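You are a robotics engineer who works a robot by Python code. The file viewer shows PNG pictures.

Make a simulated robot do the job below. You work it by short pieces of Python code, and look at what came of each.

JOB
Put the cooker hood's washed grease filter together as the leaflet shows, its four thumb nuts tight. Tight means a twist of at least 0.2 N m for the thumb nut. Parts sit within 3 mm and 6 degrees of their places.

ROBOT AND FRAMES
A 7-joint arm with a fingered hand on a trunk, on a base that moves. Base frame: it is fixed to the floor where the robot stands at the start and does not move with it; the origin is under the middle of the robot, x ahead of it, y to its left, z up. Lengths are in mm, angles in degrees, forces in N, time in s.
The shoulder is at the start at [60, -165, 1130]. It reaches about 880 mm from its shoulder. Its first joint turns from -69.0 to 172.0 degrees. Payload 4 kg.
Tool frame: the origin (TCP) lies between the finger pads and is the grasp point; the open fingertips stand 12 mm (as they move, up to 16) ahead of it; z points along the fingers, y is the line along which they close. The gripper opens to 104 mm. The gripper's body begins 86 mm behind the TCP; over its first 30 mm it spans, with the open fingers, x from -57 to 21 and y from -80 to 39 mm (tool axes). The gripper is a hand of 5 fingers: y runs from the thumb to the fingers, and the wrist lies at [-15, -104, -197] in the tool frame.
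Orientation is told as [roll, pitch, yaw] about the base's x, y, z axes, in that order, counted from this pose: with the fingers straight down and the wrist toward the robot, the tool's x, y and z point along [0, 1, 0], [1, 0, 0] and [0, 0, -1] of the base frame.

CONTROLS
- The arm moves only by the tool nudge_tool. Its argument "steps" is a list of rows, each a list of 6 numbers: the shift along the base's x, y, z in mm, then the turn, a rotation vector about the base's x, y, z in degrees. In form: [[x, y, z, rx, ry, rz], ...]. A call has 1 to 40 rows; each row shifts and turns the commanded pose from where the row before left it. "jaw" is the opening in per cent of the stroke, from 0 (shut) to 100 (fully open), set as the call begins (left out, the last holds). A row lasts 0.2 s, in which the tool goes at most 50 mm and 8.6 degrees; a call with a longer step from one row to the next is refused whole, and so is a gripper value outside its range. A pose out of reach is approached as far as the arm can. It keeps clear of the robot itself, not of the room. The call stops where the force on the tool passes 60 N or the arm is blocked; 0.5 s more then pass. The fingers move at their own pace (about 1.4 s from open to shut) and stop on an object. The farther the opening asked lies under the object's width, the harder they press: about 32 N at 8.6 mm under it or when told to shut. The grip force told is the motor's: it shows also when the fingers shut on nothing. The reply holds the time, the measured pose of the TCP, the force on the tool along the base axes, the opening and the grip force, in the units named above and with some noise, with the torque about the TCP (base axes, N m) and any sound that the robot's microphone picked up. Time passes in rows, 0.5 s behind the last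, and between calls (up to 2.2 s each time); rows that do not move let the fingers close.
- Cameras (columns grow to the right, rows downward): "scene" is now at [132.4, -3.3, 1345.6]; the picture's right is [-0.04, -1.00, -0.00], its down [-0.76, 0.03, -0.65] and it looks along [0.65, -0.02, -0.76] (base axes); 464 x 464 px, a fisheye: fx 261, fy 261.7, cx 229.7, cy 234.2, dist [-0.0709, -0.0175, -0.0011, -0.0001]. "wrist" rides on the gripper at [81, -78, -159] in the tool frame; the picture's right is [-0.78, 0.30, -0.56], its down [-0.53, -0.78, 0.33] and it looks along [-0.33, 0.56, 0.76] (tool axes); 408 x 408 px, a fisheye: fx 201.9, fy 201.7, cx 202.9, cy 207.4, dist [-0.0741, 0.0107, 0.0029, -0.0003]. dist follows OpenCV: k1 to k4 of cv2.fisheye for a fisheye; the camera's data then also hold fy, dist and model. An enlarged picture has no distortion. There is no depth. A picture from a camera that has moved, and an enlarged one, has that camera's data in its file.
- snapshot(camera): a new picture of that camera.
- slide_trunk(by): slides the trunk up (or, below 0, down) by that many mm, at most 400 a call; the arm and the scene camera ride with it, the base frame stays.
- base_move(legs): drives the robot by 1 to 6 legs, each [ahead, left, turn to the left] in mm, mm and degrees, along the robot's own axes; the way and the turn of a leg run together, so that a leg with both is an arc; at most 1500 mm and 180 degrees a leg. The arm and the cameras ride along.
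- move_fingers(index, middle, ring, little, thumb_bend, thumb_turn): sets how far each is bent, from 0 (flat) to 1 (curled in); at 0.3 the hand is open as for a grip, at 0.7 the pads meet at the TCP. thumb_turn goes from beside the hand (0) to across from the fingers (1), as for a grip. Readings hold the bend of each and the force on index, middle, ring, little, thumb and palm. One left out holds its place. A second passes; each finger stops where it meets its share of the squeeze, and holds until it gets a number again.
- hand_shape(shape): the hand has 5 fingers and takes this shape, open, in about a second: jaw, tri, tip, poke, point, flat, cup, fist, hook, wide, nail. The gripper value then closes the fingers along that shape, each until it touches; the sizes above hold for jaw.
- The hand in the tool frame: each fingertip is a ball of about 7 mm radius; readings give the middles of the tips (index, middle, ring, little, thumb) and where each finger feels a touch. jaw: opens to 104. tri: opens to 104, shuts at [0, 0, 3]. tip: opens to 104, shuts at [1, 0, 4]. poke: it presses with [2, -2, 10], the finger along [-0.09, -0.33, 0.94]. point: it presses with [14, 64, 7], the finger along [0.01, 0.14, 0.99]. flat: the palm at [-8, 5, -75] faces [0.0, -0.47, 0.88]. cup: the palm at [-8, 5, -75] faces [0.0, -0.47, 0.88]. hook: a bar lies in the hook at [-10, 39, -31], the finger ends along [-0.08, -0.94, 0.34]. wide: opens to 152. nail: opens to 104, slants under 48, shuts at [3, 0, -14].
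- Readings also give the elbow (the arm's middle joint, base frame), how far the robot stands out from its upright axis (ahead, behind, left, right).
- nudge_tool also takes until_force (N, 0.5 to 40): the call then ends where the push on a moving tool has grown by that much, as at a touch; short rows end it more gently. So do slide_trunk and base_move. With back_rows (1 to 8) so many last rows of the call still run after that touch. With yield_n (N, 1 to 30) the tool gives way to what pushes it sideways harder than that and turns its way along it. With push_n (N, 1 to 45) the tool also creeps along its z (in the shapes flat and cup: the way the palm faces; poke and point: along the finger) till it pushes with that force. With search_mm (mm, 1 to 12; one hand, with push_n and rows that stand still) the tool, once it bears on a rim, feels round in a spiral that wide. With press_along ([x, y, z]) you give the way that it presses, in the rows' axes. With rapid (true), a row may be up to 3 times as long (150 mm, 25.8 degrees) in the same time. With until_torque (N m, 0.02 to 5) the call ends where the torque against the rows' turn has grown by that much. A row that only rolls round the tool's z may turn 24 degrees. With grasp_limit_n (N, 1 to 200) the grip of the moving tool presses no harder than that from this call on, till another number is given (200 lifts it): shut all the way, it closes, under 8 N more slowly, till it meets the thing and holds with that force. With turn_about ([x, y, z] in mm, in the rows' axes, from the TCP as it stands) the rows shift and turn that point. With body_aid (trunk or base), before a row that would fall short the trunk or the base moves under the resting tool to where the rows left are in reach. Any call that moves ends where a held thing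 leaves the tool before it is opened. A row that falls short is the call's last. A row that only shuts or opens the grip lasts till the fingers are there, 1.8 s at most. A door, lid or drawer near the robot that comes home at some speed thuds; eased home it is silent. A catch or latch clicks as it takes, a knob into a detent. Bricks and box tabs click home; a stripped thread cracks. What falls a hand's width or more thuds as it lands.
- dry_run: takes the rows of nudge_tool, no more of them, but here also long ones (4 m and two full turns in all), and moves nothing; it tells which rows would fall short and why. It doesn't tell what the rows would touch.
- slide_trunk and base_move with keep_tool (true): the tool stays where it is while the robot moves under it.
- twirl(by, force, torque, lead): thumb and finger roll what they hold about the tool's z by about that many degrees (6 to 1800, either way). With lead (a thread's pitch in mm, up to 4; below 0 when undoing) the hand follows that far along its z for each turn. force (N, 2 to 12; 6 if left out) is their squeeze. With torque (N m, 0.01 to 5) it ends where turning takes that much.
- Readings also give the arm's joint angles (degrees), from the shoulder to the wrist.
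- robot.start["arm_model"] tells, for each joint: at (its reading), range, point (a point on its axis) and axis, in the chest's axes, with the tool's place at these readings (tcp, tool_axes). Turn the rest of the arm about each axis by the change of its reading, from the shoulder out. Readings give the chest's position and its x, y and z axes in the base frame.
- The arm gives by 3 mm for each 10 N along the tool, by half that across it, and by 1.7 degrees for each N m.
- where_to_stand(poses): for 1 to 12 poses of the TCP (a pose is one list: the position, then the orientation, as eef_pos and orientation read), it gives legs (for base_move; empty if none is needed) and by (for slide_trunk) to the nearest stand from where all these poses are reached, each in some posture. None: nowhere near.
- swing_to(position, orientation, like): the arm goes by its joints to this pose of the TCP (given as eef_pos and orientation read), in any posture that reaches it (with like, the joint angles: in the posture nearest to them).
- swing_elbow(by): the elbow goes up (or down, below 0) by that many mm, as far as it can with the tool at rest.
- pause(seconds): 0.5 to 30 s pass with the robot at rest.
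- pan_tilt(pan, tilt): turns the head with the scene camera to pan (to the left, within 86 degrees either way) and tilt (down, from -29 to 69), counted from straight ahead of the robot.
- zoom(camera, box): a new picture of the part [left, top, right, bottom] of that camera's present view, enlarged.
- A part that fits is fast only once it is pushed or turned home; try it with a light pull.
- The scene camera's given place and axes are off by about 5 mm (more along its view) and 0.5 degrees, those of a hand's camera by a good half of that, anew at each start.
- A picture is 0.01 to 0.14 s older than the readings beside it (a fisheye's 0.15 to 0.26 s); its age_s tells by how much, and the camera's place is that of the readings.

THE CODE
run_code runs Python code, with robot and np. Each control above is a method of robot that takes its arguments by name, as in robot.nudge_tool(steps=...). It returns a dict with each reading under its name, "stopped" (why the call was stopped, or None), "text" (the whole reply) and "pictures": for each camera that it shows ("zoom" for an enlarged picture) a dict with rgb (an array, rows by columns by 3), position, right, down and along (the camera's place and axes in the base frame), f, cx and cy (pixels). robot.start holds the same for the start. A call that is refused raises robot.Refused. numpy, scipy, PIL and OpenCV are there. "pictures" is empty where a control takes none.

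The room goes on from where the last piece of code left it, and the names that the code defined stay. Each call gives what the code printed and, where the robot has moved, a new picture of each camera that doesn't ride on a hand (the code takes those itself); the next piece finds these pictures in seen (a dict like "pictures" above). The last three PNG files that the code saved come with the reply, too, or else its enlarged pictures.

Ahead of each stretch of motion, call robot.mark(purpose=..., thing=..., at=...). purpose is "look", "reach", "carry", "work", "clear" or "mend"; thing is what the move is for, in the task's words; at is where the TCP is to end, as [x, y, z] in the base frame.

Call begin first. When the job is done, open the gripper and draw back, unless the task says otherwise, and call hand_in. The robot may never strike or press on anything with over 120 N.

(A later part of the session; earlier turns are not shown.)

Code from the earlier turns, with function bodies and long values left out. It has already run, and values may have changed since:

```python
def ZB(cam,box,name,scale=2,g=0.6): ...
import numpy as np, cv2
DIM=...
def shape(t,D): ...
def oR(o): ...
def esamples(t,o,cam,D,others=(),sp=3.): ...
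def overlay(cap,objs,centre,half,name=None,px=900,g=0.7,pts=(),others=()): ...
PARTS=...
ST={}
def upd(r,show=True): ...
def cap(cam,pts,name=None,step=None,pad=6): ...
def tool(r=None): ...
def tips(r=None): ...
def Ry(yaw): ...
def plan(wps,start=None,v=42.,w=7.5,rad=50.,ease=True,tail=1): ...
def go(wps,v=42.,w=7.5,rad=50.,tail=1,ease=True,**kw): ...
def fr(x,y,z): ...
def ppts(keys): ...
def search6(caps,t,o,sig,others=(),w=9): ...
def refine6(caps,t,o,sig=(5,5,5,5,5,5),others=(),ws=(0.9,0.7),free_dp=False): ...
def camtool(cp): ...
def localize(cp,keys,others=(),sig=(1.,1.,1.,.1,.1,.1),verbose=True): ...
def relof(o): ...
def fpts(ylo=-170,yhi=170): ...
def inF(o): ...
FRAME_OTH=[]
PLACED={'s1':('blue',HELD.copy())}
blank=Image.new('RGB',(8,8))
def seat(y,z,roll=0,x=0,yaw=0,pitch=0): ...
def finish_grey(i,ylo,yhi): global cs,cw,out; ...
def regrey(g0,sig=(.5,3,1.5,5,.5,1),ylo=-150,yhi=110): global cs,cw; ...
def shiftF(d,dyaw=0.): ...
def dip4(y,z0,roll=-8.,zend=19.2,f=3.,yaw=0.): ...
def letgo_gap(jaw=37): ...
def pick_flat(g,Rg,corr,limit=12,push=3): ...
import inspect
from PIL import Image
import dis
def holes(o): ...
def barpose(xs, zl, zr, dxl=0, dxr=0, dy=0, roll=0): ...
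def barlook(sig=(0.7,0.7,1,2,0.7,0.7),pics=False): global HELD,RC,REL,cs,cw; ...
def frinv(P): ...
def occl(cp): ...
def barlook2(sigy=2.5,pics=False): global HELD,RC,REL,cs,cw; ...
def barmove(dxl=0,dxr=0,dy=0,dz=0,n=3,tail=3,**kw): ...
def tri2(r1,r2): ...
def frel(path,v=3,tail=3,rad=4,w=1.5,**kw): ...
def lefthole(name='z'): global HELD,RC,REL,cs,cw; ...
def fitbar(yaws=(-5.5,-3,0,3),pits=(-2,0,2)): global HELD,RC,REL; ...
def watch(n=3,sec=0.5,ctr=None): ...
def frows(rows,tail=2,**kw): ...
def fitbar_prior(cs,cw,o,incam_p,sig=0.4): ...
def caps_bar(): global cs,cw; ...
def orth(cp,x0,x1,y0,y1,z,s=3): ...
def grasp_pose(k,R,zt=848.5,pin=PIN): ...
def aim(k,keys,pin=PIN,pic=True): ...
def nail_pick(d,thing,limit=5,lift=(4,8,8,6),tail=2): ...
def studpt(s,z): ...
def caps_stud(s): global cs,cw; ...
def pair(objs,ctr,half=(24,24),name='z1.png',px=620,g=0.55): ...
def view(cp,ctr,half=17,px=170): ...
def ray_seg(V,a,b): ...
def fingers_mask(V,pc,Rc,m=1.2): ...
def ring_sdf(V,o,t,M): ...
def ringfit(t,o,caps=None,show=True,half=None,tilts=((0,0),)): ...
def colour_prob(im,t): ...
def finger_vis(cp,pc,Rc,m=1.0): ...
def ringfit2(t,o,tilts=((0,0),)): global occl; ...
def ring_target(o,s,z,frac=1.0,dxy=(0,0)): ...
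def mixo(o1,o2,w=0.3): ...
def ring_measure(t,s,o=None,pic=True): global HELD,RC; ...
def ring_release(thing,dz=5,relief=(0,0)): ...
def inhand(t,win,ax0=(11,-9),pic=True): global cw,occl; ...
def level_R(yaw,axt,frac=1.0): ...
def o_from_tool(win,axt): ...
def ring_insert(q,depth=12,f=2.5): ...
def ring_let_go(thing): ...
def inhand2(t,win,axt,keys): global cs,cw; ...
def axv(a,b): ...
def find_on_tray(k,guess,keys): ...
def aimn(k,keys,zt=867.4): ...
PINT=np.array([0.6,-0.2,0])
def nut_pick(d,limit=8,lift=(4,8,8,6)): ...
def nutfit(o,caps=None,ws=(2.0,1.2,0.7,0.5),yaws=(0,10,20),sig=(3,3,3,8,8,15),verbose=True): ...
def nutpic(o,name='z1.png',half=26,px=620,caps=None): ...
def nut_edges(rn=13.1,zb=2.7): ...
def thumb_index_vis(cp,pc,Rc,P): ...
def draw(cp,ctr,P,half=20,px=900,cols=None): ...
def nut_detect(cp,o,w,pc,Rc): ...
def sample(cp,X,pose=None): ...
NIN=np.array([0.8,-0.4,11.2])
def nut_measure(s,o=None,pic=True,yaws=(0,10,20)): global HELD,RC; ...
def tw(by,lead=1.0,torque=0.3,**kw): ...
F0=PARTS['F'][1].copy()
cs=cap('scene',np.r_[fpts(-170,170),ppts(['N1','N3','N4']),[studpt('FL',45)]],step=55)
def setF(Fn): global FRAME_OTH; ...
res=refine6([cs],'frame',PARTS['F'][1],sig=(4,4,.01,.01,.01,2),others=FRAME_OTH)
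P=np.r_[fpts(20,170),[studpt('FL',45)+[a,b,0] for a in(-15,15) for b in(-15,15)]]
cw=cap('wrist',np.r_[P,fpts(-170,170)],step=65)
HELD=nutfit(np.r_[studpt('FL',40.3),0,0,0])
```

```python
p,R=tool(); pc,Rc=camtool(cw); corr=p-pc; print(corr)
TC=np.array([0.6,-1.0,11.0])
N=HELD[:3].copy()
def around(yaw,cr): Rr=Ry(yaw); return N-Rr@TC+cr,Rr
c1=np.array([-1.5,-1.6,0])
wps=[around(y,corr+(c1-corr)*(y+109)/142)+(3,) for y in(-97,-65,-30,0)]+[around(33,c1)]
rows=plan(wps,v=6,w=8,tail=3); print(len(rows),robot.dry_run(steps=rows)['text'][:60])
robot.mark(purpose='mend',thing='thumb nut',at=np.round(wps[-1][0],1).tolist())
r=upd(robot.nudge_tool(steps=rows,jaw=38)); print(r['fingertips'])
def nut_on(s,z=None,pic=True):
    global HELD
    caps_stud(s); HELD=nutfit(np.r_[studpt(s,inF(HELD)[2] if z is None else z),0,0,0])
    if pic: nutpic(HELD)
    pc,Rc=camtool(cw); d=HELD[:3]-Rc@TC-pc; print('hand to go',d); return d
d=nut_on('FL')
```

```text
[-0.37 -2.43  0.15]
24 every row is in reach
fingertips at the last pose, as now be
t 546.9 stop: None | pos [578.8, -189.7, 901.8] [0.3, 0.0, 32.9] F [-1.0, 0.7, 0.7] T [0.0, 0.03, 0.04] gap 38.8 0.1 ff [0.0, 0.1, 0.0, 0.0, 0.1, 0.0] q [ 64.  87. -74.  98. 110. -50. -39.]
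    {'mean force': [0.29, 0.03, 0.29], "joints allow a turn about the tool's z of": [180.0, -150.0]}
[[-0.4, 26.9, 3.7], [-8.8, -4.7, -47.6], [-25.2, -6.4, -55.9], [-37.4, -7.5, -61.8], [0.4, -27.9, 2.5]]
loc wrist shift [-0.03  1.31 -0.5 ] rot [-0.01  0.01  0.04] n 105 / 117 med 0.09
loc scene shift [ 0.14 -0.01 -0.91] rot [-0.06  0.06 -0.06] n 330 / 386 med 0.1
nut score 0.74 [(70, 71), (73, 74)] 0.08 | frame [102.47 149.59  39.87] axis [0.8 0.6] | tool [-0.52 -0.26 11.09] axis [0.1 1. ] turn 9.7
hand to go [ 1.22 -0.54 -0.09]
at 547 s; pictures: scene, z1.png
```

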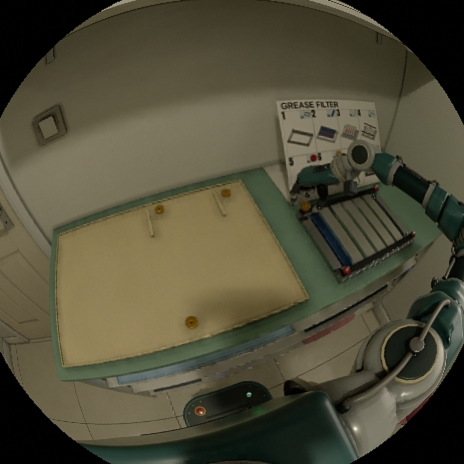

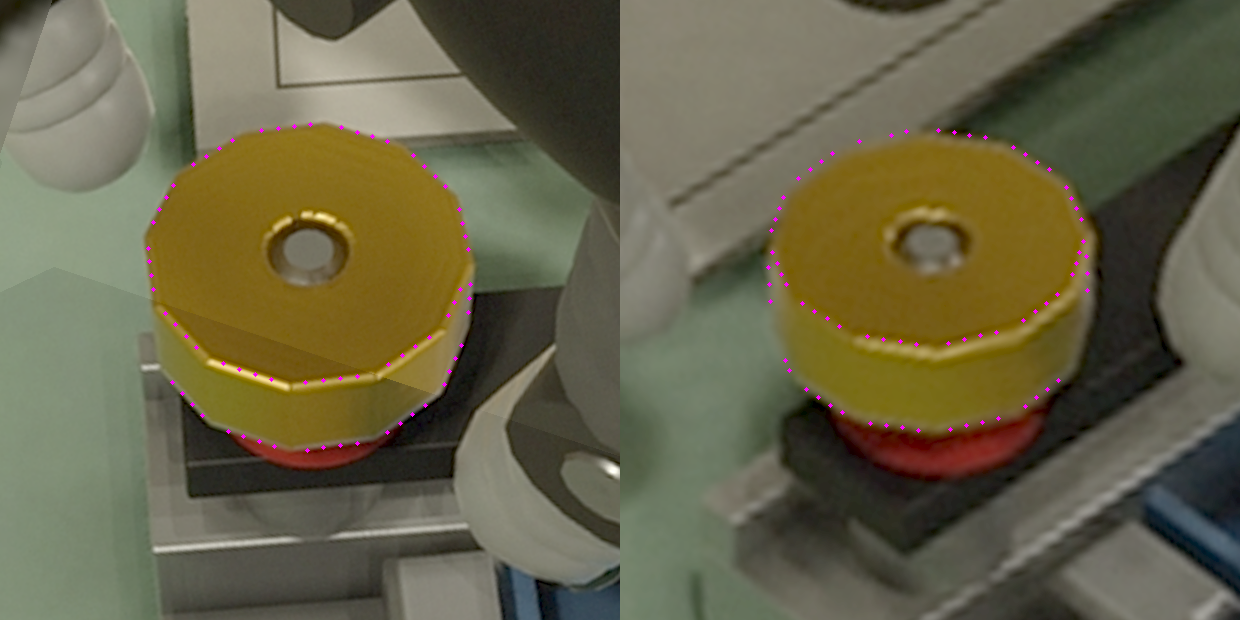

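```python
robot.mark(purpose='work',thing='thumb nut',at=np.round(tool()[0]+d,1).tolist())
r=upd(robot.nudge_tool(steps=[[d[0]*0.8,d[1]*0.8,-0.5,0,0,0]]+[[0]*6]*5,jaw=0,grasp_limit_n=14)); print(r['fingertips'][0],r['fingertips'][4],r.get('touch'))
p,R=tool(); piv=(R@np.array([0.6,-1.0,0])).tolist()
r=upd(robot.nudge_tool(steps=[[0,0,-0.012,0,0,-4]]*10+[[0]*6]*2,turn_about=piv,until_torque=0.28)); print(r['fingertips'][0],r['fingertips'][4],r.get('touch'))
```

```text
t 548.6 stop: None | pos [580.4, -190.3, 901.8] [0.3, 0.0, 32.9] F [-0.2, 0.0, 0.0] T [-0.01, 0.01, 0.01] gap 22.3 9.0 ff [8.7, 0.1, 0.0, 0.0, 9.1, 0.0] q [ 64.  86. -74.  97. 110. -50. -39.]
    {'mean force': [-0.1, 0.1, 0.21], 'touch': [[-0.7, 11.7, 4.9], None, None, None, [0.5, -13.2, 3.2]], "joints allow a turn about the tool's z of": [180.0, -150.0]}
[1.5, 16.0, 3.8] [-0.1, -20.4, 3.3] [[-0.7, 11.7, 4.9], None, None, None, [0.5, -13.2, 3.2]]
t 551.1 stop: None | pos [578.0, -191.3, 901.7] [-0.1, 0.2, -7.0] F [0.2, 0.4, 1.4] T [0.0, 0.01, 0.18] gap 21.1 14.1 ff [13.6, 0.1, 0.0, 0.1, 13.5, 0.0] q [ 62.  90. -74. 112.  66. -46.  32.]
    {'mean force': [0.19, -0.04, -0.29], 'touch': [[1.9, 10.9, 4.0], None, None, None, [-1.9, -13.5, 2.9]], "joints allow a turn about the tool's z of": [140.0, -190.0]}
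[1.0, 15.2, 3.6] [-0.7, -18.1, 3.8] [[1.9, 10.9, 4.0], None, None, None, [-1.9, -13.5, 2.9]]
at 551 s; pictures: scene
```

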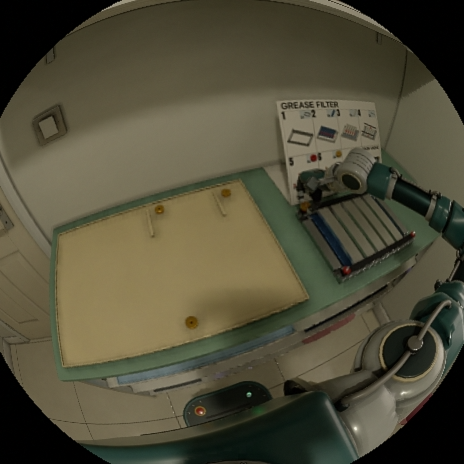

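```python
d=nut_on('FL')
```

```text
loc wrist shift [-0.75  1.04 -0.46] rot [ 0.09 -0.14 -0.02] n 145 / 189 med 0.1
loc scene shift [-0.41  0.04 -0.27] rot [-0.03  0.   -0.05] n 303 / 338 med 0.1
nut score 0.86 [(48, 48), (44, 44)] 0.06 | frame [102.45 149.57  39.61] axis [1.5 1.1] | tool [ 0.39 -0.58  9.83] axis [0.9 1.3] turn 8.8
hand to go [ 0.39 -0.25  1.17]
at 551 s; pictures: z1.png
```

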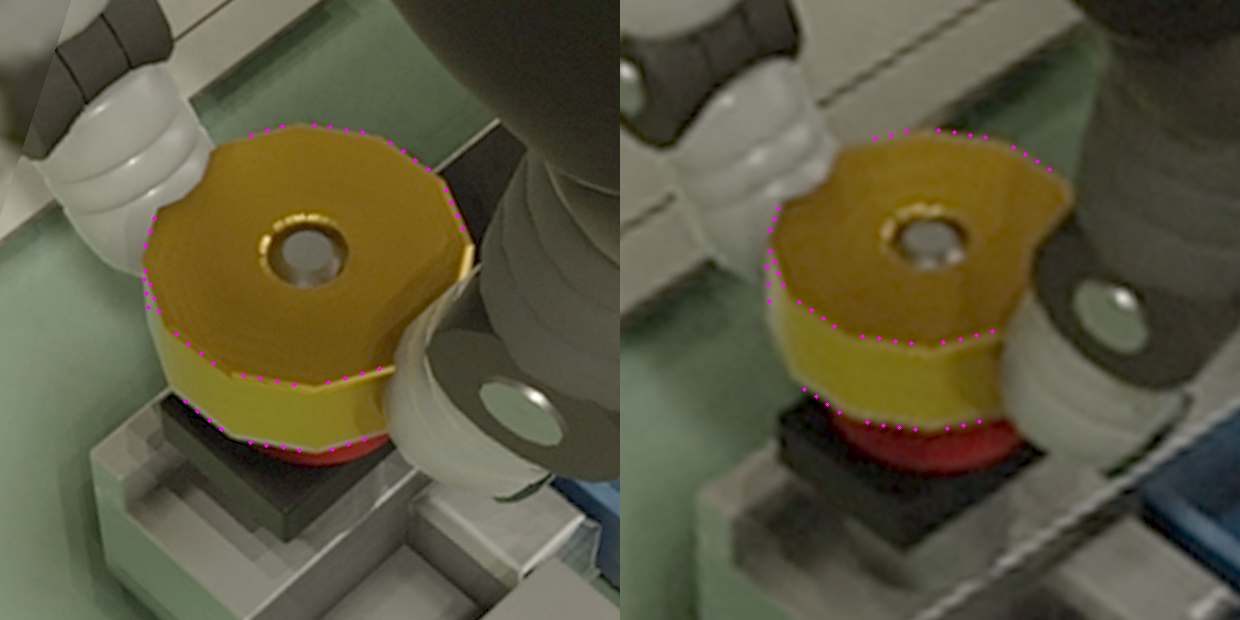

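```python
ob=seat(0,28.4,x=102.35,yaw=-90)
res=refine6([cs,cw],'bar',ob,ws=(2,1,.7),others=[('nut',HELD)]); print(inF(res[0]),res[1:],holes(res[0]).tolist())
a=np.radians(np.arange(0,360,8)); circ=lambda z,r:np.array([studpt('FL',z)+[r*np.cos(t),r*np.sin(t),0] for t in a])
Lb=np.array([ob[:3]+oR(ob)@[-161.44,y,z] for y in np.arange(-7.88,8,1.97) for z in(0,5.32)]+[ob[:3]+oR(ob)@[x,-7.88,z] for x in np.arange(-161.44,-130,2.) for z in(0,5.32)])
P=np.r_[circ(33.7,8.9),circ(38.25,8.9),Lb]; cols=[(255,0,255)]*len(a)+[(0,255,255)]*len(a)+[(255,255,0)]*len(Lb)
Image.fromarray(np.concatenate([draw(c,studpt('FL',38),P,half=22,px=700,cols=cols) for c in(cw,cs)],1)).save('z1.png')
```

```text
[103.22  -0.17  27.35   0.83   0.51 -89.41] (array([0.37, 1.83, 2.56, 0.89, 0.96, 0.67]), [(75, 164, 0.07), (15, 164, 0.11)]) [[-0.68, -0.18, 28.67], [2.42, -0.16, 26.02]]
at 551 s; pictures: z1.png
```

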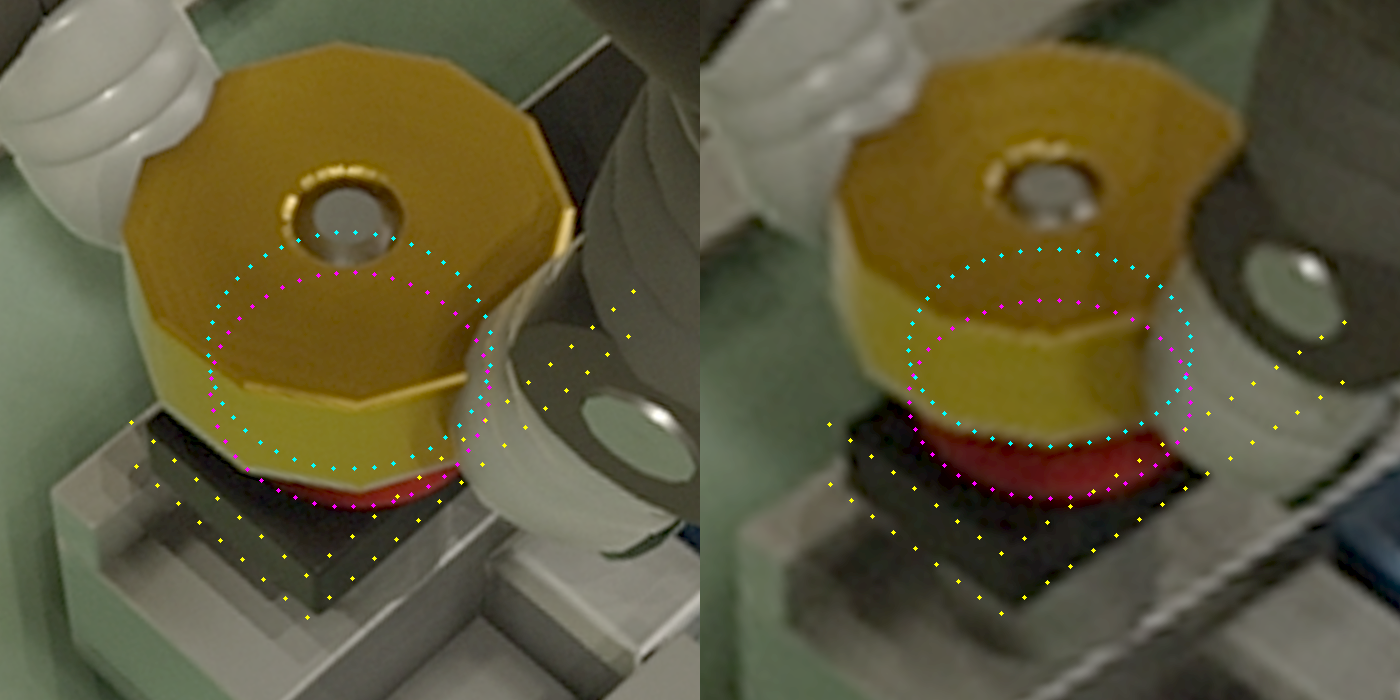

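```python
p,R=tool(); piv=(R@np.array([0.6,-1.0,0])).tolist()
r=upd(robot.nudge_tool(steps=[[0]*6]*3,jaw=0,grasp_limit_n=24))
r=upd(robot.nudge_tool(steps=[[0,0,-0.006,0,0,-2]]*6+[[0]*6]*2,turn_about=piv,until_torque=0.13)); print(r['fingertips'][0],r['fingertips'][4],r.get('touch'))
d=nut_on('FL')
```

```text
t 551.8 stop: None | pos [578.1, -191.1, 901.7] [-0.1, 0.2, -6.9] F [0.0, 0.3, -0.4] T [0.02, 0.02, 0.19] gap 18.9 23.8 ff [23.0, 0.0, 0.0, 0.1, 23.1, 0.0] q [ 62.  90. -74. 112.  66. -46.  32.]
    {'mean force': [0.0, 0.13, 0.03], 'touch': [[0.7, 12.5, 3.1], None, None, None, [-0.4, -14.1, 3.1]], "joints allow a turn about the tool's z of": [140.0, -190.0]}
t 553.9 stop: None | pos [580.0, -190.4, 901.9] [0.2, 0.2, -18.5] F [-0.2, 0.5, 0.1] T [0.0, -0.02, 0.26] gap 18.9 24.2 ff [24.8, 0.1, 0.0, 0.2, 24.9, 0.0] q [ 62.  89. -73. 115.  57. -52.  50.]
    {'mean force': [-0.2, 0.71, 0.14], 'touch': [[-0.1, 12.0, 3.3], None, None, None, [0.3, -13.6, 3.0]], "joints allow a turn about the tool's z of": [130.0, -200.0]}
[0.9, 15.2, 2.9] [-0.7, -18.1, 3.8] [[-0.1, 12.0, 3.3], None, None, None, [0.3, -13.6, 3.0]]
Traceback (most recent call last):
  File "code220", line 4, in <module>
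    d=nut_on('FL')
  File "code216", line 12, in nut_on
    caps_stud(s); HELD=nutfit(np.r_[studpt(s,inF(HELD)[2] if z is None else z),0,0,0])
    ~~~~~~~~~^^^
  File "code173", line 14, in caps_stud
    P=np.r_[fpts(ylo,yhi),[p+R@[a,b,-8] for a in(-15,15) for b in(-15,15)]]
            ~~~~^^^^^^^^^
  File "code33", line 19, in fpts
    X=esamples(*PARTS['F'],np.array([300,0,1400.]),DIM)[0]; l=(X-PARTS['F'][1][:3])@oR(PARTS['F'][1]); return X[(l[:,1]>ylo)&(l[:,1]<yhi)]
      ~~~~~~~~^^^^^^^^^^^^^^^^^^^^^^^^^^^^^^^^^^^^^^^^^
TypeError: <lambda>() takes 2 positional arguments but 5 were given
at 554 s; pictures: scene
```

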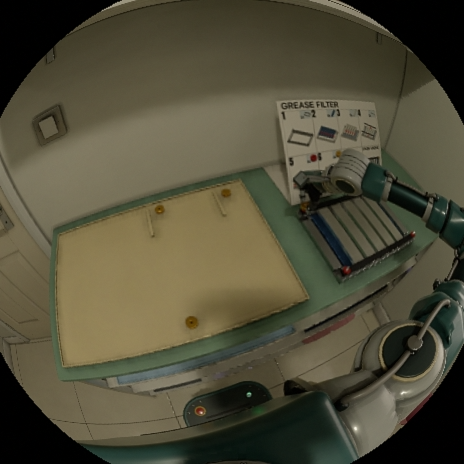

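```python
import traceback, io
users=[n for n,f in list(globals().items()) if inspect.isfunction(f) and 'circ' in f.__code__.co_names]
print(users)
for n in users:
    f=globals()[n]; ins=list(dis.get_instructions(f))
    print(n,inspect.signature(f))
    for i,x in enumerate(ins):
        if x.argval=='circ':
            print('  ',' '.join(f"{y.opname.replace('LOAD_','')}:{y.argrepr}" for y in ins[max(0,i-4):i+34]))
```

```text
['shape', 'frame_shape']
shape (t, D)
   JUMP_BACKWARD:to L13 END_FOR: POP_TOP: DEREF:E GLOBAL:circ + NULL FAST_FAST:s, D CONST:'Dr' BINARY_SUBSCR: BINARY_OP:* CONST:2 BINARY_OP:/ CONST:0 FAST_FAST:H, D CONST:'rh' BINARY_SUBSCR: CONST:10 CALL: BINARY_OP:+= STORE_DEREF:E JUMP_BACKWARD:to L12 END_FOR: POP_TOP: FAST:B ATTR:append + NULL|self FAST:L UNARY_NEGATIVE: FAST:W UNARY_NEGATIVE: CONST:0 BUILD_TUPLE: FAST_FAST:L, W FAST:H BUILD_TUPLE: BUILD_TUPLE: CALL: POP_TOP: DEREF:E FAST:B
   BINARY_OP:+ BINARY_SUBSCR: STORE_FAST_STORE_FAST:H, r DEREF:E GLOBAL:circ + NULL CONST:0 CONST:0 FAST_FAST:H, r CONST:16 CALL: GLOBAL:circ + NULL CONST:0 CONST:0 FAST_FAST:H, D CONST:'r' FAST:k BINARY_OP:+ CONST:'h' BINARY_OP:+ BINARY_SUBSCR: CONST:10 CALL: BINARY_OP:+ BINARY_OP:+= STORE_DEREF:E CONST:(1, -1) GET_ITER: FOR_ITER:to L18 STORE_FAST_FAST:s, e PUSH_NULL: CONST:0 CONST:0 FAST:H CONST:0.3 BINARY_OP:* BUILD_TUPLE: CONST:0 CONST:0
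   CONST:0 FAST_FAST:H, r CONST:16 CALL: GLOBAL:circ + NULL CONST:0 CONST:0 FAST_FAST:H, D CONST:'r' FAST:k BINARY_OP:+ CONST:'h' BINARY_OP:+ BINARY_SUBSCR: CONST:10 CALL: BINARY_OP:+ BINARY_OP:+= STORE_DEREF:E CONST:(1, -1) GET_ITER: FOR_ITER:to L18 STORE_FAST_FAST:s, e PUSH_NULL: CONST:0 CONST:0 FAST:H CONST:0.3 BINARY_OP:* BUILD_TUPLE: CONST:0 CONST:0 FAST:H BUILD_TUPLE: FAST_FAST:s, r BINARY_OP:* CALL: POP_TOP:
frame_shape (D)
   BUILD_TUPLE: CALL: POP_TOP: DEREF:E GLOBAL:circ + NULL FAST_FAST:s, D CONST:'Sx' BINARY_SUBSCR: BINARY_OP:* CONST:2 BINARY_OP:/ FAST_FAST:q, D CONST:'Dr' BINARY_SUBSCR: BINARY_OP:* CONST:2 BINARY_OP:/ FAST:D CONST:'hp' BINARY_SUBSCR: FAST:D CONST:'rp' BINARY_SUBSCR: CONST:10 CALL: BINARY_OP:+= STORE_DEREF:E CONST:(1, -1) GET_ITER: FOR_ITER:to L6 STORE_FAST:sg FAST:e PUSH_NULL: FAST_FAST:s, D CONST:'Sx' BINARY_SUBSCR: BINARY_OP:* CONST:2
at 554 s; pictures: none, as the robot has not moved
```

```python
E_,B_=shape('blue',DIM)[:2]; print(E_[:3],B_[:1])
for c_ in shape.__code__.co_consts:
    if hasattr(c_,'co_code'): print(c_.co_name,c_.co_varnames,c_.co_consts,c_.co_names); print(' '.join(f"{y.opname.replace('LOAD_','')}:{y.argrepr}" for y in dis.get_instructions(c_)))
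print(' '.join(f"{y.opname.replace('LOAD_','')}:{y.argrepr}" for y in dis.get_instructions(esamples))[:3500])
```

```text
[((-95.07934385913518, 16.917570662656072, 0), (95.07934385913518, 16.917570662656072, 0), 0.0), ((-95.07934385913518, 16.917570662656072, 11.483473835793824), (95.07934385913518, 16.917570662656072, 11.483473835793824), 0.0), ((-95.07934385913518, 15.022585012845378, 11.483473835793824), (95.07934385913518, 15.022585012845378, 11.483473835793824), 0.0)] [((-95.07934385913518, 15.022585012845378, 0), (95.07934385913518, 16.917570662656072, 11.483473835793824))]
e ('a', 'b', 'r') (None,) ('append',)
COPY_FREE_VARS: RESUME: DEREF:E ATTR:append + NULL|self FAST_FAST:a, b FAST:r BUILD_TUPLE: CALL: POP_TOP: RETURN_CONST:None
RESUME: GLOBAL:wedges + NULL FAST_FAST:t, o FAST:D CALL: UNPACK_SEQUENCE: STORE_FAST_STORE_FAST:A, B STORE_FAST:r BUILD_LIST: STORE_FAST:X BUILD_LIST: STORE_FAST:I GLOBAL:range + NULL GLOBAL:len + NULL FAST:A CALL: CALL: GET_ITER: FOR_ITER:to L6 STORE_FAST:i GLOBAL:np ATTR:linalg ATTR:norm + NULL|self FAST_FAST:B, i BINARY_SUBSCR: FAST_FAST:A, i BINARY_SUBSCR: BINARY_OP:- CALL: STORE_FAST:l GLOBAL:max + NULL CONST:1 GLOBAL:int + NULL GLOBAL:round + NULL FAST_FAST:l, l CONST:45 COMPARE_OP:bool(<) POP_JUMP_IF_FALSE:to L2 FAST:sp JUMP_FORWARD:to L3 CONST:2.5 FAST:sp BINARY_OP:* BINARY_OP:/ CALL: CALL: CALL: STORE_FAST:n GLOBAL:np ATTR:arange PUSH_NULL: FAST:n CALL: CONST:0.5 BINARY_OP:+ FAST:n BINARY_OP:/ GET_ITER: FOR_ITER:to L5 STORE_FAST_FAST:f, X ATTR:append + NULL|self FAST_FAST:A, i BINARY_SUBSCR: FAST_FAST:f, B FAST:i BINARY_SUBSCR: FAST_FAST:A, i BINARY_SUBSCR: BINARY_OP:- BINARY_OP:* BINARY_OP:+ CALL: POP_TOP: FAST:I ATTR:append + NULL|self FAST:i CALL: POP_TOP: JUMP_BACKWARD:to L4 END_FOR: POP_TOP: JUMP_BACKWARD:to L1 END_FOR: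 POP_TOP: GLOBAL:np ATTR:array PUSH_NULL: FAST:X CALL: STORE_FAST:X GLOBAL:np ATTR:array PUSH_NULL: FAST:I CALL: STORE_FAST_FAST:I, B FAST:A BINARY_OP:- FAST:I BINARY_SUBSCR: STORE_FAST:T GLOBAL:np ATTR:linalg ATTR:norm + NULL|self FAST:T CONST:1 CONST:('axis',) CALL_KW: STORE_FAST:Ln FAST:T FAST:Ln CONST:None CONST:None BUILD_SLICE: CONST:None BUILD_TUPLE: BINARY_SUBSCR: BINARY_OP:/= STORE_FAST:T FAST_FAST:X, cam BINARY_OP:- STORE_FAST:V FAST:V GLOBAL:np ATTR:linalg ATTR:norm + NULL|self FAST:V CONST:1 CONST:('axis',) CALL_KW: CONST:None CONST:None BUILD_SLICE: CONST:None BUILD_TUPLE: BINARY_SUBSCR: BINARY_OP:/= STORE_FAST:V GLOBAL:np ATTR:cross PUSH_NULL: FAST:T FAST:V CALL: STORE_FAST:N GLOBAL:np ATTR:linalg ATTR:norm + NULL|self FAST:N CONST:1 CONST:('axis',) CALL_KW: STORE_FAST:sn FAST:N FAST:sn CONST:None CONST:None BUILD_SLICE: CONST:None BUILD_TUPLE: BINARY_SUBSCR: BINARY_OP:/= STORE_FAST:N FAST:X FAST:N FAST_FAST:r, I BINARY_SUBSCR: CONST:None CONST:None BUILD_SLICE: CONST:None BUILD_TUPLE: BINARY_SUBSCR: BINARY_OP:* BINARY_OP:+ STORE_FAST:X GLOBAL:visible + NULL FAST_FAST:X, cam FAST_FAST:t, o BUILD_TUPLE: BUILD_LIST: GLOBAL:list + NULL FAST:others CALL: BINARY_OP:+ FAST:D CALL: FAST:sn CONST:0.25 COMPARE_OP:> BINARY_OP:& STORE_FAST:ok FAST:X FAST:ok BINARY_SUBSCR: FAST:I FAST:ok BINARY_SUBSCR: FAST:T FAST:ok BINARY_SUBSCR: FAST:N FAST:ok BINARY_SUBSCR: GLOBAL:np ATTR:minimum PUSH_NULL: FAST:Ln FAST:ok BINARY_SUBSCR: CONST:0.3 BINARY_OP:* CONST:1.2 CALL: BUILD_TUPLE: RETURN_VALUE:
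at 554 s; pictures: none, as the robot has not moved
```

```python
def circ(cx,cy,z,r,n):
    out=[]; h=r*np.tan(np.pi/n)*0.97
    for a_ in 2*np.pi*(np.arange(n)+.5)/n:
        c_,s_=np.cos(a_),np.sin(a_); out.append(((cx+r*c_+h*s_,cy+r*s_-h*c_,z),(cx+r*c_-h*s_,cy+r*s_+h*c_,z),0.0))
    return out
print(len(esamples(*PARTS['N1'],np.array([300,0,1400.]),DIM)[0]))
d=nut_on('FL')
```

```text
48
loc wrist shift [-0.13  1.46 -1.78] rot [-0.04  0.13 -0.02] n 177 / 211 med 0.11
loc scene shift [-0.17 -0.1  -0.39] rot [-0.06  0.02 -0.05] n 292 / 324 med 0.1
nut score 0.82 [(49, 49), (40, 41)] 0.06 | frame [102.15 150.12  40.08] axis [1. 0.] | tool [ 1.2  -0.9   9.37] axis [0.2 0.8] turn 0.4
hand to go [0.29 0.54 1.63]
at 554 s; pictures: z1.png
```

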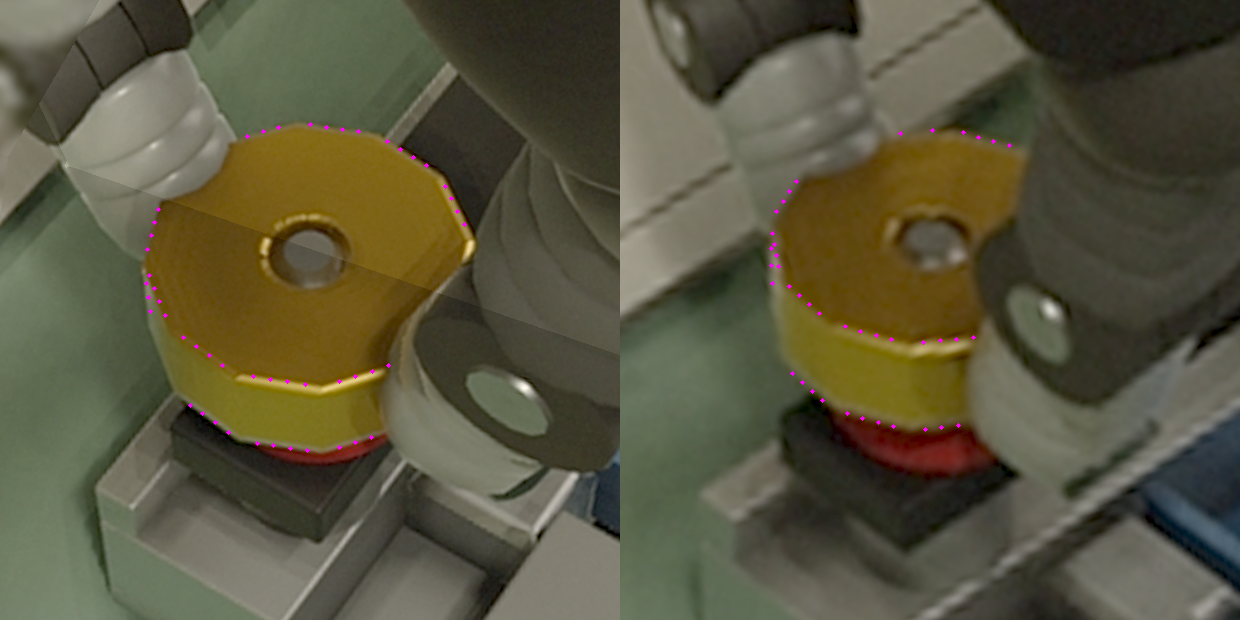

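```python
p,R=tool(); piv=(R@np.array([0.8,-0.9,0])).tolist()
r=upd(robot.nudge_tool(steps=[[0,0,-0.006,0,0,-2]]*4+[[0]*6]*2,turn_about=piv,until_torque=0.11)); print(r['fingertips'][0],r['fingertips'][4],r.get('touch'))
d=nut_on('FL',pic=False); blank.save('z1.png')
```

```text
t 555.2 stop: None | pos [579.8, -190.6, 902.1] [0.0, -0.3, -26.7] F [-0.4, -1.5, -0.1] T [0.04, -0.01, 0.36] gap 18.4 24.2 ff [24.3, 0.0, 0.0, 0.0, 24.9, 0.0] q [ 62.  87. -73. 116.  51. -59.  61.]
    {'mean force': [-0.72, -0.7, -0.16], 'touch': [[0.2, 11.9, 3.9], None, None, None, [0.4, -13.6, 2.6]], "joints allow a turn about the tool's z of": [120.0, -210.0]}
[0.8, 14.5, 4.1] [-0.7, -18.1, 3.8] [[0.2, 11.9, 3.9], None, None, None, [0.4, -13.6, 2.6]]
loc wrist shift [-0.32  0.86 -1.04] rot [-0.06  0.1   0.06] n 143 / 187 med 0.07
loc scene shift [-0.22 -0.06 -0.38] rot [-0.05  0.01 -0.05] n 278 / 311 med 0.1
nut score 0.86 [(49, 49), (33, 33)] 0.05 | frame [102.22 149.64  39.67] axis [2.1 0.7] | tool [ 0.94 -0.76 10.  ] axis [1.3 1.9] turn 23.8
hand to go [0.37 0.19 1.  ]
at 555 s; pictures: scene, z1.png
```

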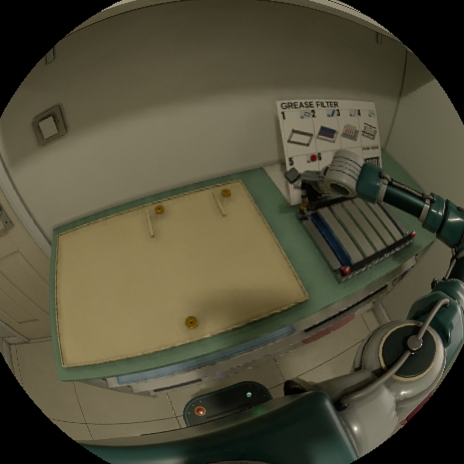

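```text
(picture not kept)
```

```python
def nut_let_go():
    robot.mark(purpose='clear',thing='thumb nut',at=np.round(tool()[0]+[0,0,35],1).tolist())
    return upd(robot.nudge_tool(steps=[[0]*6],jaw=37))
nut_let_go()
d=nut_on('FL',pic=False)
p,R=tool()
Rg=Ry(-4); g=grasp_pose('N3',Rg,zt=867.4,pin=PINT)+np.array([0.5,-2.4,0]); print(g)
wps=[(p+[0,0,28],R,12),(p+[45,70,40],Ry(-15),35),(g+[-25,-15,62],Rg,30),(g+[0,0,18],Rg)]
txt=robot.dry_run(steps=plan(wps+[(g,Rg)],tail=0))['text']; print(txt[:100])
robot.mark(purpose='reach',thing='thumb nut',at=np.round(g,1).tolist())
r=go(wps,v=36,tail=3); print(r['fingertips'])
d,cw=aimn('N3',['N3','N4','N1'])
ZB('scene',[288,192,328,232],'z2.png',1,g=0.55)
```

```text
t 556.7 stop: None | pos [580.1, -190.5, 902.3] [-0.1, -0.2, -27.3] F [0.4, -0.4, -1.2] T [0.01, -0.02, 0.02] gap 39.2 0.0 ff [0.0, 0.0, 0.0, 0.1, 0.0, 0.1] q [ 62.  87. -73. 116.  51. -59.  61.]
    {'mean force': [-0.28, -0.2, -0.08], "joints allow a turn about the tool's z of": [120.0, -210.0]}
loc wrist shift [-0.39  1.8  -0.86] rot [-0.02 -0.   -0.01] n 140 / 182 med 0.07
loc scene shift [-0.12 -0.15 -0.66] rot [-0.06  0.02 -0.06] n 275 / 310 med 0.1
nut score 0.78 [(69, 70), (43, 45)] 0.05 | frame [102.35 149.46  39.66] axis [1.9 0.8] | tool [ 0.5  -0.9  10.38] axis [1.3 1.7] turn 24.7
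hand to go [ 0.05 -0.13  0.62]
[756.36 -48.1  867.4 ]
every row is in reach
fingertips at the last pose, as now bent (base frame): [[782.0, -50.0, 863.0],
t 559.5 stop: None | pos [754.2, -48.1, 885.1] [0.4, 0.2, -3.9] F [0.3, 0.6, -0.8] T [0.02, 0.01, -0.02] gap 39.2 0.0 ff [0.0, 0.0, 0.0, 0.1, 0.0, 0.1] q [ 67.  52. -72.  92.  54. -60.  40.]
    {'mean force': [-0.18, 0.12, -0.35], "joints allow a turn about the tool's z of": [140.0, -110.0]}
[[-0.2, 26.3, 4.0], [-8.9, -3.9, -46.3], [-25.3, -7.0, -55.4], [-36.4, -8.8, -62.2], [0.0, -27.9, 2.4]]
loc wrist shift [-0.77  2.21 -0.35] rot [-0.02 -0.    0.12] n 96 / 96 med 0.18
tool by camera [754.11 -46.3  884.95] reading [754.2 -48.1 885.1] part in tool [ 1.17  1.59 28.53] tips mid [-0.1 -0.8  3.2] to go [  1.78   0.54 -17.55]
at 560 s; pictures: scene, z1.png, z2.png
```

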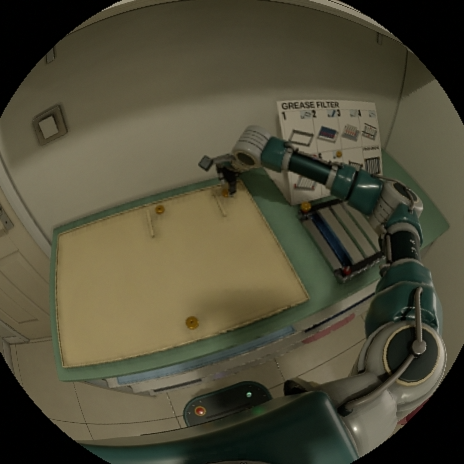

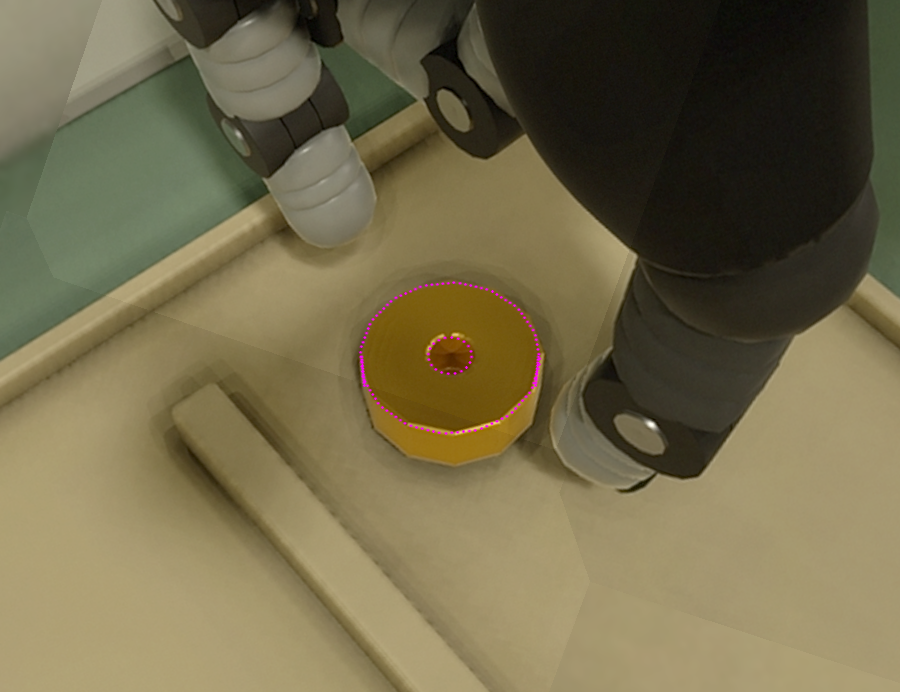

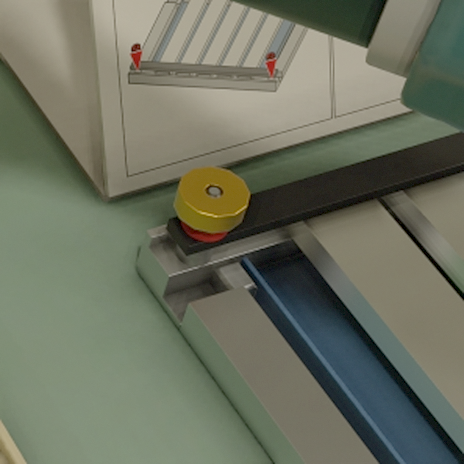

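```python
import inspect,time
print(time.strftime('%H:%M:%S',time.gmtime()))
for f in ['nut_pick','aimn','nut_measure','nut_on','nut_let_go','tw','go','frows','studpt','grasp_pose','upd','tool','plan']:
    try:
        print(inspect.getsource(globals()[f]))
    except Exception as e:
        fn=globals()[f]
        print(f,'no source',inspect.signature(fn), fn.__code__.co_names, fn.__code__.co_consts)
print(d, tool())
print({k:np.round(v,1) if not isinstance(v,dict) else v for k,v in PARTS.items() if k[0] in 'NF'})
```

```text
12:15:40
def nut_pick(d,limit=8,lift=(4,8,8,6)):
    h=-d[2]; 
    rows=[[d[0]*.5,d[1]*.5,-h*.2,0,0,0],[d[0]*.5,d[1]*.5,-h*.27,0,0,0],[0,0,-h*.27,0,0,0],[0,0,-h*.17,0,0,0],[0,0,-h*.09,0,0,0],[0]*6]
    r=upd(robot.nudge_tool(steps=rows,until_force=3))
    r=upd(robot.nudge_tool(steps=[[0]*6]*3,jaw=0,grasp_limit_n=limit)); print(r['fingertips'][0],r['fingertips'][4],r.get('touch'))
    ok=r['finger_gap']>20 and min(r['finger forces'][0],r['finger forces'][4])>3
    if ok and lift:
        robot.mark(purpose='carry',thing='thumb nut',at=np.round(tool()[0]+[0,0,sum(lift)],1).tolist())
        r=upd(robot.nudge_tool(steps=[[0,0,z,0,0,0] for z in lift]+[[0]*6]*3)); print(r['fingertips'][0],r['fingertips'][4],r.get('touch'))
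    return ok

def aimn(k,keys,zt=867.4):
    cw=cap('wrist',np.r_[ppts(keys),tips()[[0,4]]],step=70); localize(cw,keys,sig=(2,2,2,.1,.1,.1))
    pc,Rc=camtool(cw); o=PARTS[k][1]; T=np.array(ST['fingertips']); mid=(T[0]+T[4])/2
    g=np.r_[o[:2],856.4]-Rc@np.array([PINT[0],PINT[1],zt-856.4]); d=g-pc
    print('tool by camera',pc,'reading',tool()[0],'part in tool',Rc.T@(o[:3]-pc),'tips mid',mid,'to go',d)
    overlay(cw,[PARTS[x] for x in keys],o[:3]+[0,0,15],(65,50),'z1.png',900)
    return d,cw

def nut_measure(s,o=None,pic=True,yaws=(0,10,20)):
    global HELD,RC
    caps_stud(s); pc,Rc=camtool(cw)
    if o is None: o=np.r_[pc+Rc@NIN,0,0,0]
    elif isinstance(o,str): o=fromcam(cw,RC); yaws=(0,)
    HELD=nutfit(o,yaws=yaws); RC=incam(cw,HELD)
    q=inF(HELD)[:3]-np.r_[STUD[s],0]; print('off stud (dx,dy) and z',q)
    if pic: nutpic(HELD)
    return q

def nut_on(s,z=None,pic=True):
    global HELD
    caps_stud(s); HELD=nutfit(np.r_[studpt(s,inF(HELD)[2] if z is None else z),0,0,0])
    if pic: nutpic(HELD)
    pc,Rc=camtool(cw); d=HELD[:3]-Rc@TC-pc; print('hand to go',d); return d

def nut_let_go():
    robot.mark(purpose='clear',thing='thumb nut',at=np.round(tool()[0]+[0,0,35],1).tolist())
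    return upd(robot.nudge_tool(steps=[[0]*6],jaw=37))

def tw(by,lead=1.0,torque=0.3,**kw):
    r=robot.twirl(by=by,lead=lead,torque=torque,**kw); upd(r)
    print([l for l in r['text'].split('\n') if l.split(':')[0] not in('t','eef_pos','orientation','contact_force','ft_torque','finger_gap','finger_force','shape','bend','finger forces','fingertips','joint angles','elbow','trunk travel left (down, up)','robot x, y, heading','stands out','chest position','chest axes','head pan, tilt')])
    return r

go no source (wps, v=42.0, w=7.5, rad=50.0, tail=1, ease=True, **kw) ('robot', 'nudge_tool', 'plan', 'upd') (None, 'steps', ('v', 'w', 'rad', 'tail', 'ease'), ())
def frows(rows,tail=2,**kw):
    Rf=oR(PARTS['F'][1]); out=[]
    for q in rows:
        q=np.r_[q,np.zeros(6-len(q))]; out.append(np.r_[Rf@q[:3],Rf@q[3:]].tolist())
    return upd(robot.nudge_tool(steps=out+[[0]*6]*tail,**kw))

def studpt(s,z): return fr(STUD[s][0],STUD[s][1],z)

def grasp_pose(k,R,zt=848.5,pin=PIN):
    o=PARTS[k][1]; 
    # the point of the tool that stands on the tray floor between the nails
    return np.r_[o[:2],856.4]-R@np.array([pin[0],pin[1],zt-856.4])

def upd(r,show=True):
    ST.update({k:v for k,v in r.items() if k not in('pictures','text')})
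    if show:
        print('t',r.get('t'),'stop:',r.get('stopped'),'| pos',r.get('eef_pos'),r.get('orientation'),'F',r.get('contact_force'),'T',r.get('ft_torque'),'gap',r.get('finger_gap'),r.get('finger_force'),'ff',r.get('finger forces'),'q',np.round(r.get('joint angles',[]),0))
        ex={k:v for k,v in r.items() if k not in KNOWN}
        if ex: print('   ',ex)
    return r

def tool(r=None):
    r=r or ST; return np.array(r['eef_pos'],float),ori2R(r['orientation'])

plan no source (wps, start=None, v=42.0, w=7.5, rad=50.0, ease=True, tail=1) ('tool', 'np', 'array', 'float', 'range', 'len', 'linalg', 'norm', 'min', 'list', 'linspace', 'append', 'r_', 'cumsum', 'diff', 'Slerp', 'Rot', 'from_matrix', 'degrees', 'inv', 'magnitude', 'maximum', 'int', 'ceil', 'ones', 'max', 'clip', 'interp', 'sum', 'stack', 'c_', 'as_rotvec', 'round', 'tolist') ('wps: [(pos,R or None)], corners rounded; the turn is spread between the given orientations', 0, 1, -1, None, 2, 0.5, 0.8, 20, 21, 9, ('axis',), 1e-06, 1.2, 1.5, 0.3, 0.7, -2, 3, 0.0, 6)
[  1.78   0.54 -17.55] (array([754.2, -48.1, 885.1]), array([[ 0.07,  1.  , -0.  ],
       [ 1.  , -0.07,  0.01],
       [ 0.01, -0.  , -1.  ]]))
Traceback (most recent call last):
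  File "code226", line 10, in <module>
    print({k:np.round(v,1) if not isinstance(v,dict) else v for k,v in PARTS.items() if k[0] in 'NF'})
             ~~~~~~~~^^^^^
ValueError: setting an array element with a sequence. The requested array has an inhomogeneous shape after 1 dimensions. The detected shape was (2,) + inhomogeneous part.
at 560 s; pictures: none, as the robot has not moved
```

```python
print({k:np.round(v[1],1) for k,v in PARTS.items() if k[0] in 'NF'})
robot.mark(purpose='reach',thing='thumb nut',at=np.round(tool()[0]+d,1).tolist())
ok=nut_pick(d); print(ok)
```

```text
{'N1': array([456.9, 199.9, 856.4,   0. ,   0. ,  -1.4]), 'N2': array([664.9, -24.8, 856.4,   0. ,   0. ,  -3. ]), 'N3': array([755.7, -45.1, 856.4,   0. ,   0. ,  -8.6]), 'N4': array([792.5, 147.6, 856.4,   0. ,   0. ,  -1.6]), 'F': array([ 455.4, -320.7,  852. ,    0. ,    0. ,   -8.5])}
t 560.9 stop: None | pos [757.9, -48.2, 867.3] [0.3, 0.2, -3.9] F [-0.9, -0.3, 0.7] T [0.01, 0.02, 0.02] gap 39.2 0.1 ff [0.0, 0.0, 0.1, 0.0, 0.1, 0.0] q [ 66.  52. -72.  90.  52. -58.  40.]
    {"joints allow a turn about the tool's z of": [140.0, -110.0]}
t 562.7 stop: None | pos [757.9, -47.8, 867.6] [0.3, 0.1, -3.8] F [-0.5, 0.4, 0.0] T [0.0, 0.01, -0.01] gap 20.0 8.1 ff [8.0, 0.0, 0.0, 0.0, 7.4, 0.0] q [ 66.  52. -72.  90.  52. -58.  40.]
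    {'mean force': [0.04, 0.23, 0.35], 'touch': [[0.9, 12.4, 4.6], None, None, None, [-2.0, -13.8, 2.7]], "joints allow a turn about the tool's z of": [140.0, -110.0]}
[0.2, 16.4, 4.2] [-1.3, -19.2, 3.3] [[0.9, 12.4, 4.6], None, None, None, [-2.0, -13.8, 2.7]]
False
at 563 s; pictures: scene
```

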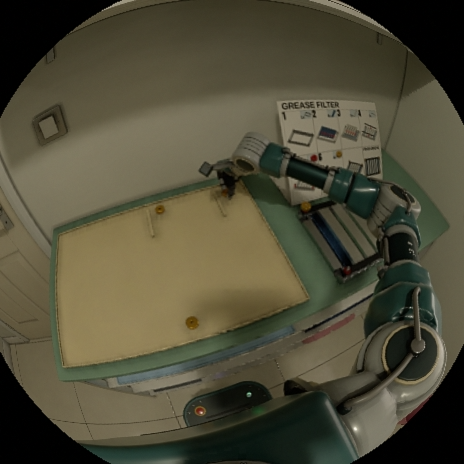

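```python
cw=cap('wrist',np.r_[ppts(['N3']),tips()[[0,4]]],step=70)
pc,Rc=camtool(cw); print(pc,tool()[0])
overlay(cw,[PARTS['N3']],PARTS['N3'][1][:3]+[0,0,10],(45,35),'z1.png',900)
print(PARTS['N3'][0] if not isinstance(PARTS['N3'][0],np.ndarray) else PARTS['N3'][0].shape) if False else None
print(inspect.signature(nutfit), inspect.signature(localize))
```

```text
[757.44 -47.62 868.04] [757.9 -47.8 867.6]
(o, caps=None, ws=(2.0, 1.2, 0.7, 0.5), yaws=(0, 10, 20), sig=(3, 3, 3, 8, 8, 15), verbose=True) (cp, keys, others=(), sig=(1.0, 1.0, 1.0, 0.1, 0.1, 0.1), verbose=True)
at 563 s; pictures: z1.png
```

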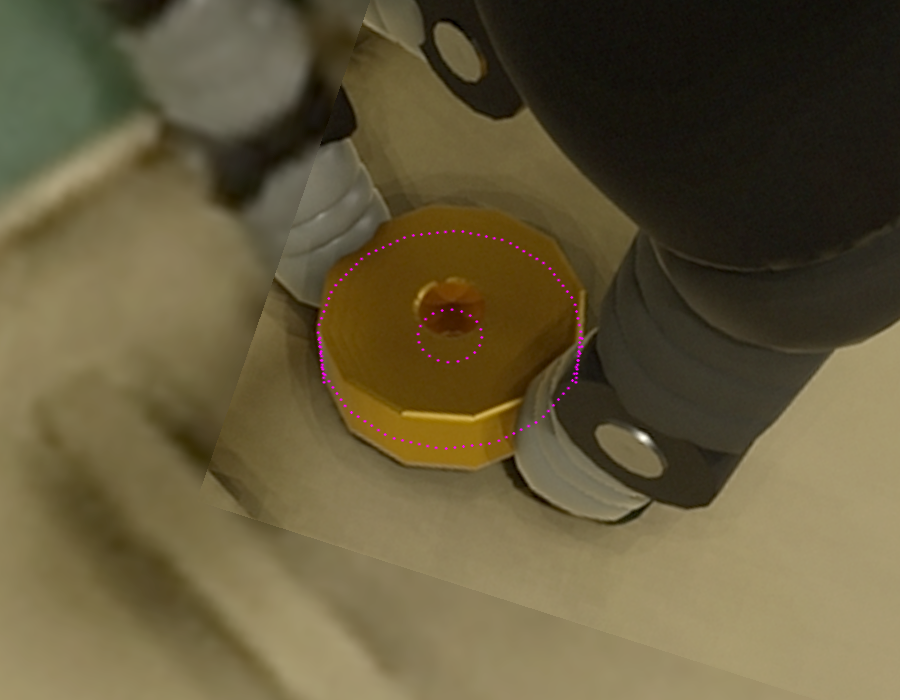

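```python
o=nutfit(np.r_[PARTS['N3'][1][:3],0,0,0],caps=[cw]); print(o, 'in tool',Rc.T@(o[:3]-pc))
nutpic(o)
Rp=Ry(10); h=studpt('NR',57.0)-Rp@NIN+[-0.6,-1.5,0]; print(h, studpt('NR',57.0), studpt('FR',57), studpt('NL',57), studpt('FL',57))
p0,R0=tool()
wps=[(p0+[0,0,26],R0),(p0+[-15,-15,72],None),(np.r_[570,-230,950],None),(np.r_[h[:2],945]+[10,10,0],Rp),(h,Rp)]
rows=plan(wps[1:],start=wps[0]) if False else None
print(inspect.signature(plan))
```

```text
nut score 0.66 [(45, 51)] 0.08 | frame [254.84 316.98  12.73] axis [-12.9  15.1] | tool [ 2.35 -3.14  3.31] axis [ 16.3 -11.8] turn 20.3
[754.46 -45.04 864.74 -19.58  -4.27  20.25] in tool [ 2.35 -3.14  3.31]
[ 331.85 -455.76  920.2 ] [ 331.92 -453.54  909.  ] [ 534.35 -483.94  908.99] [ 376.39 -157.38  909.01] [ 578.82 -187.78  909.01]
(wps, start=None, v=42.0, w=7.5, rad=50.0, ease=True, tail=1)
at 563 s; pictures: z1.png
```

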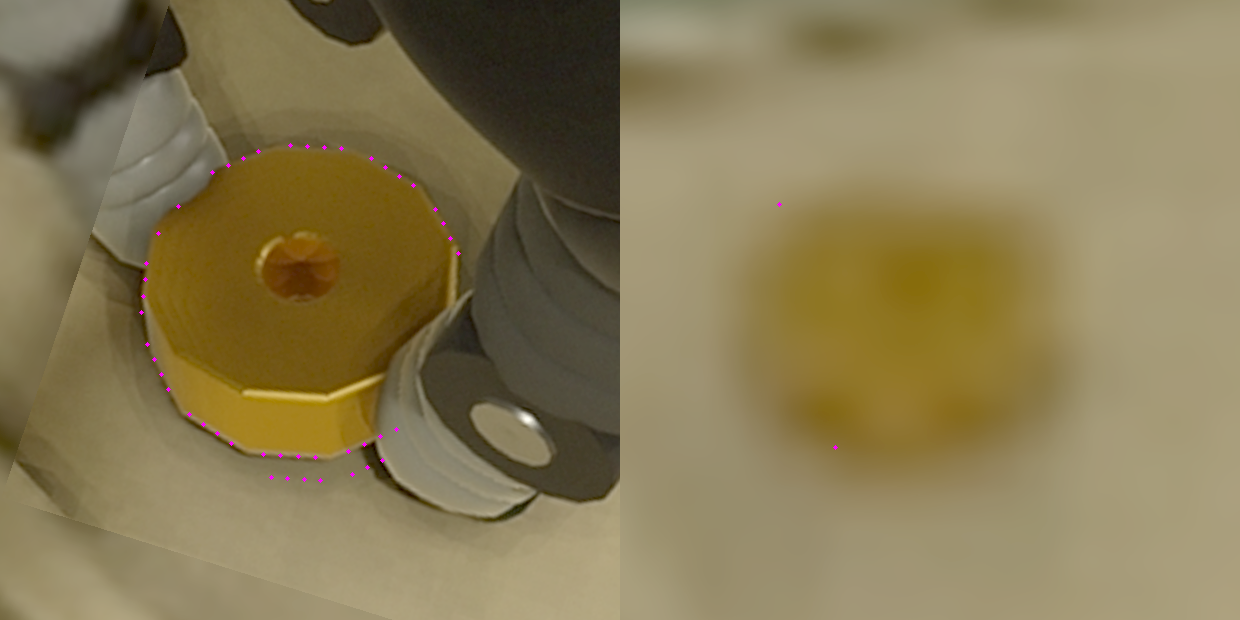

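```python
o=nutfit(np.r_[pc+Rc@NIN,0,0,0],caps=[cw],sig=(3,3,1,1,1,15)); print(o, 'in tool',Rc.T@(o[:3]-pc))
nutpic(o,caps=[cw])
```

```text
nut score 0.78 [(55, 57)] 0.07 | frame [257.72 315.08   5.67] axis [2.  1.4] | tool [ 0.2  -0.4  10.36] axis [1.5 1.9] turn 18.5
[757.03 -47.34 857.68  -1.45   1.92 -11.51] in tool [ 0.2  -0.4  10.36]
at 563 s; pictures: z1.png
```

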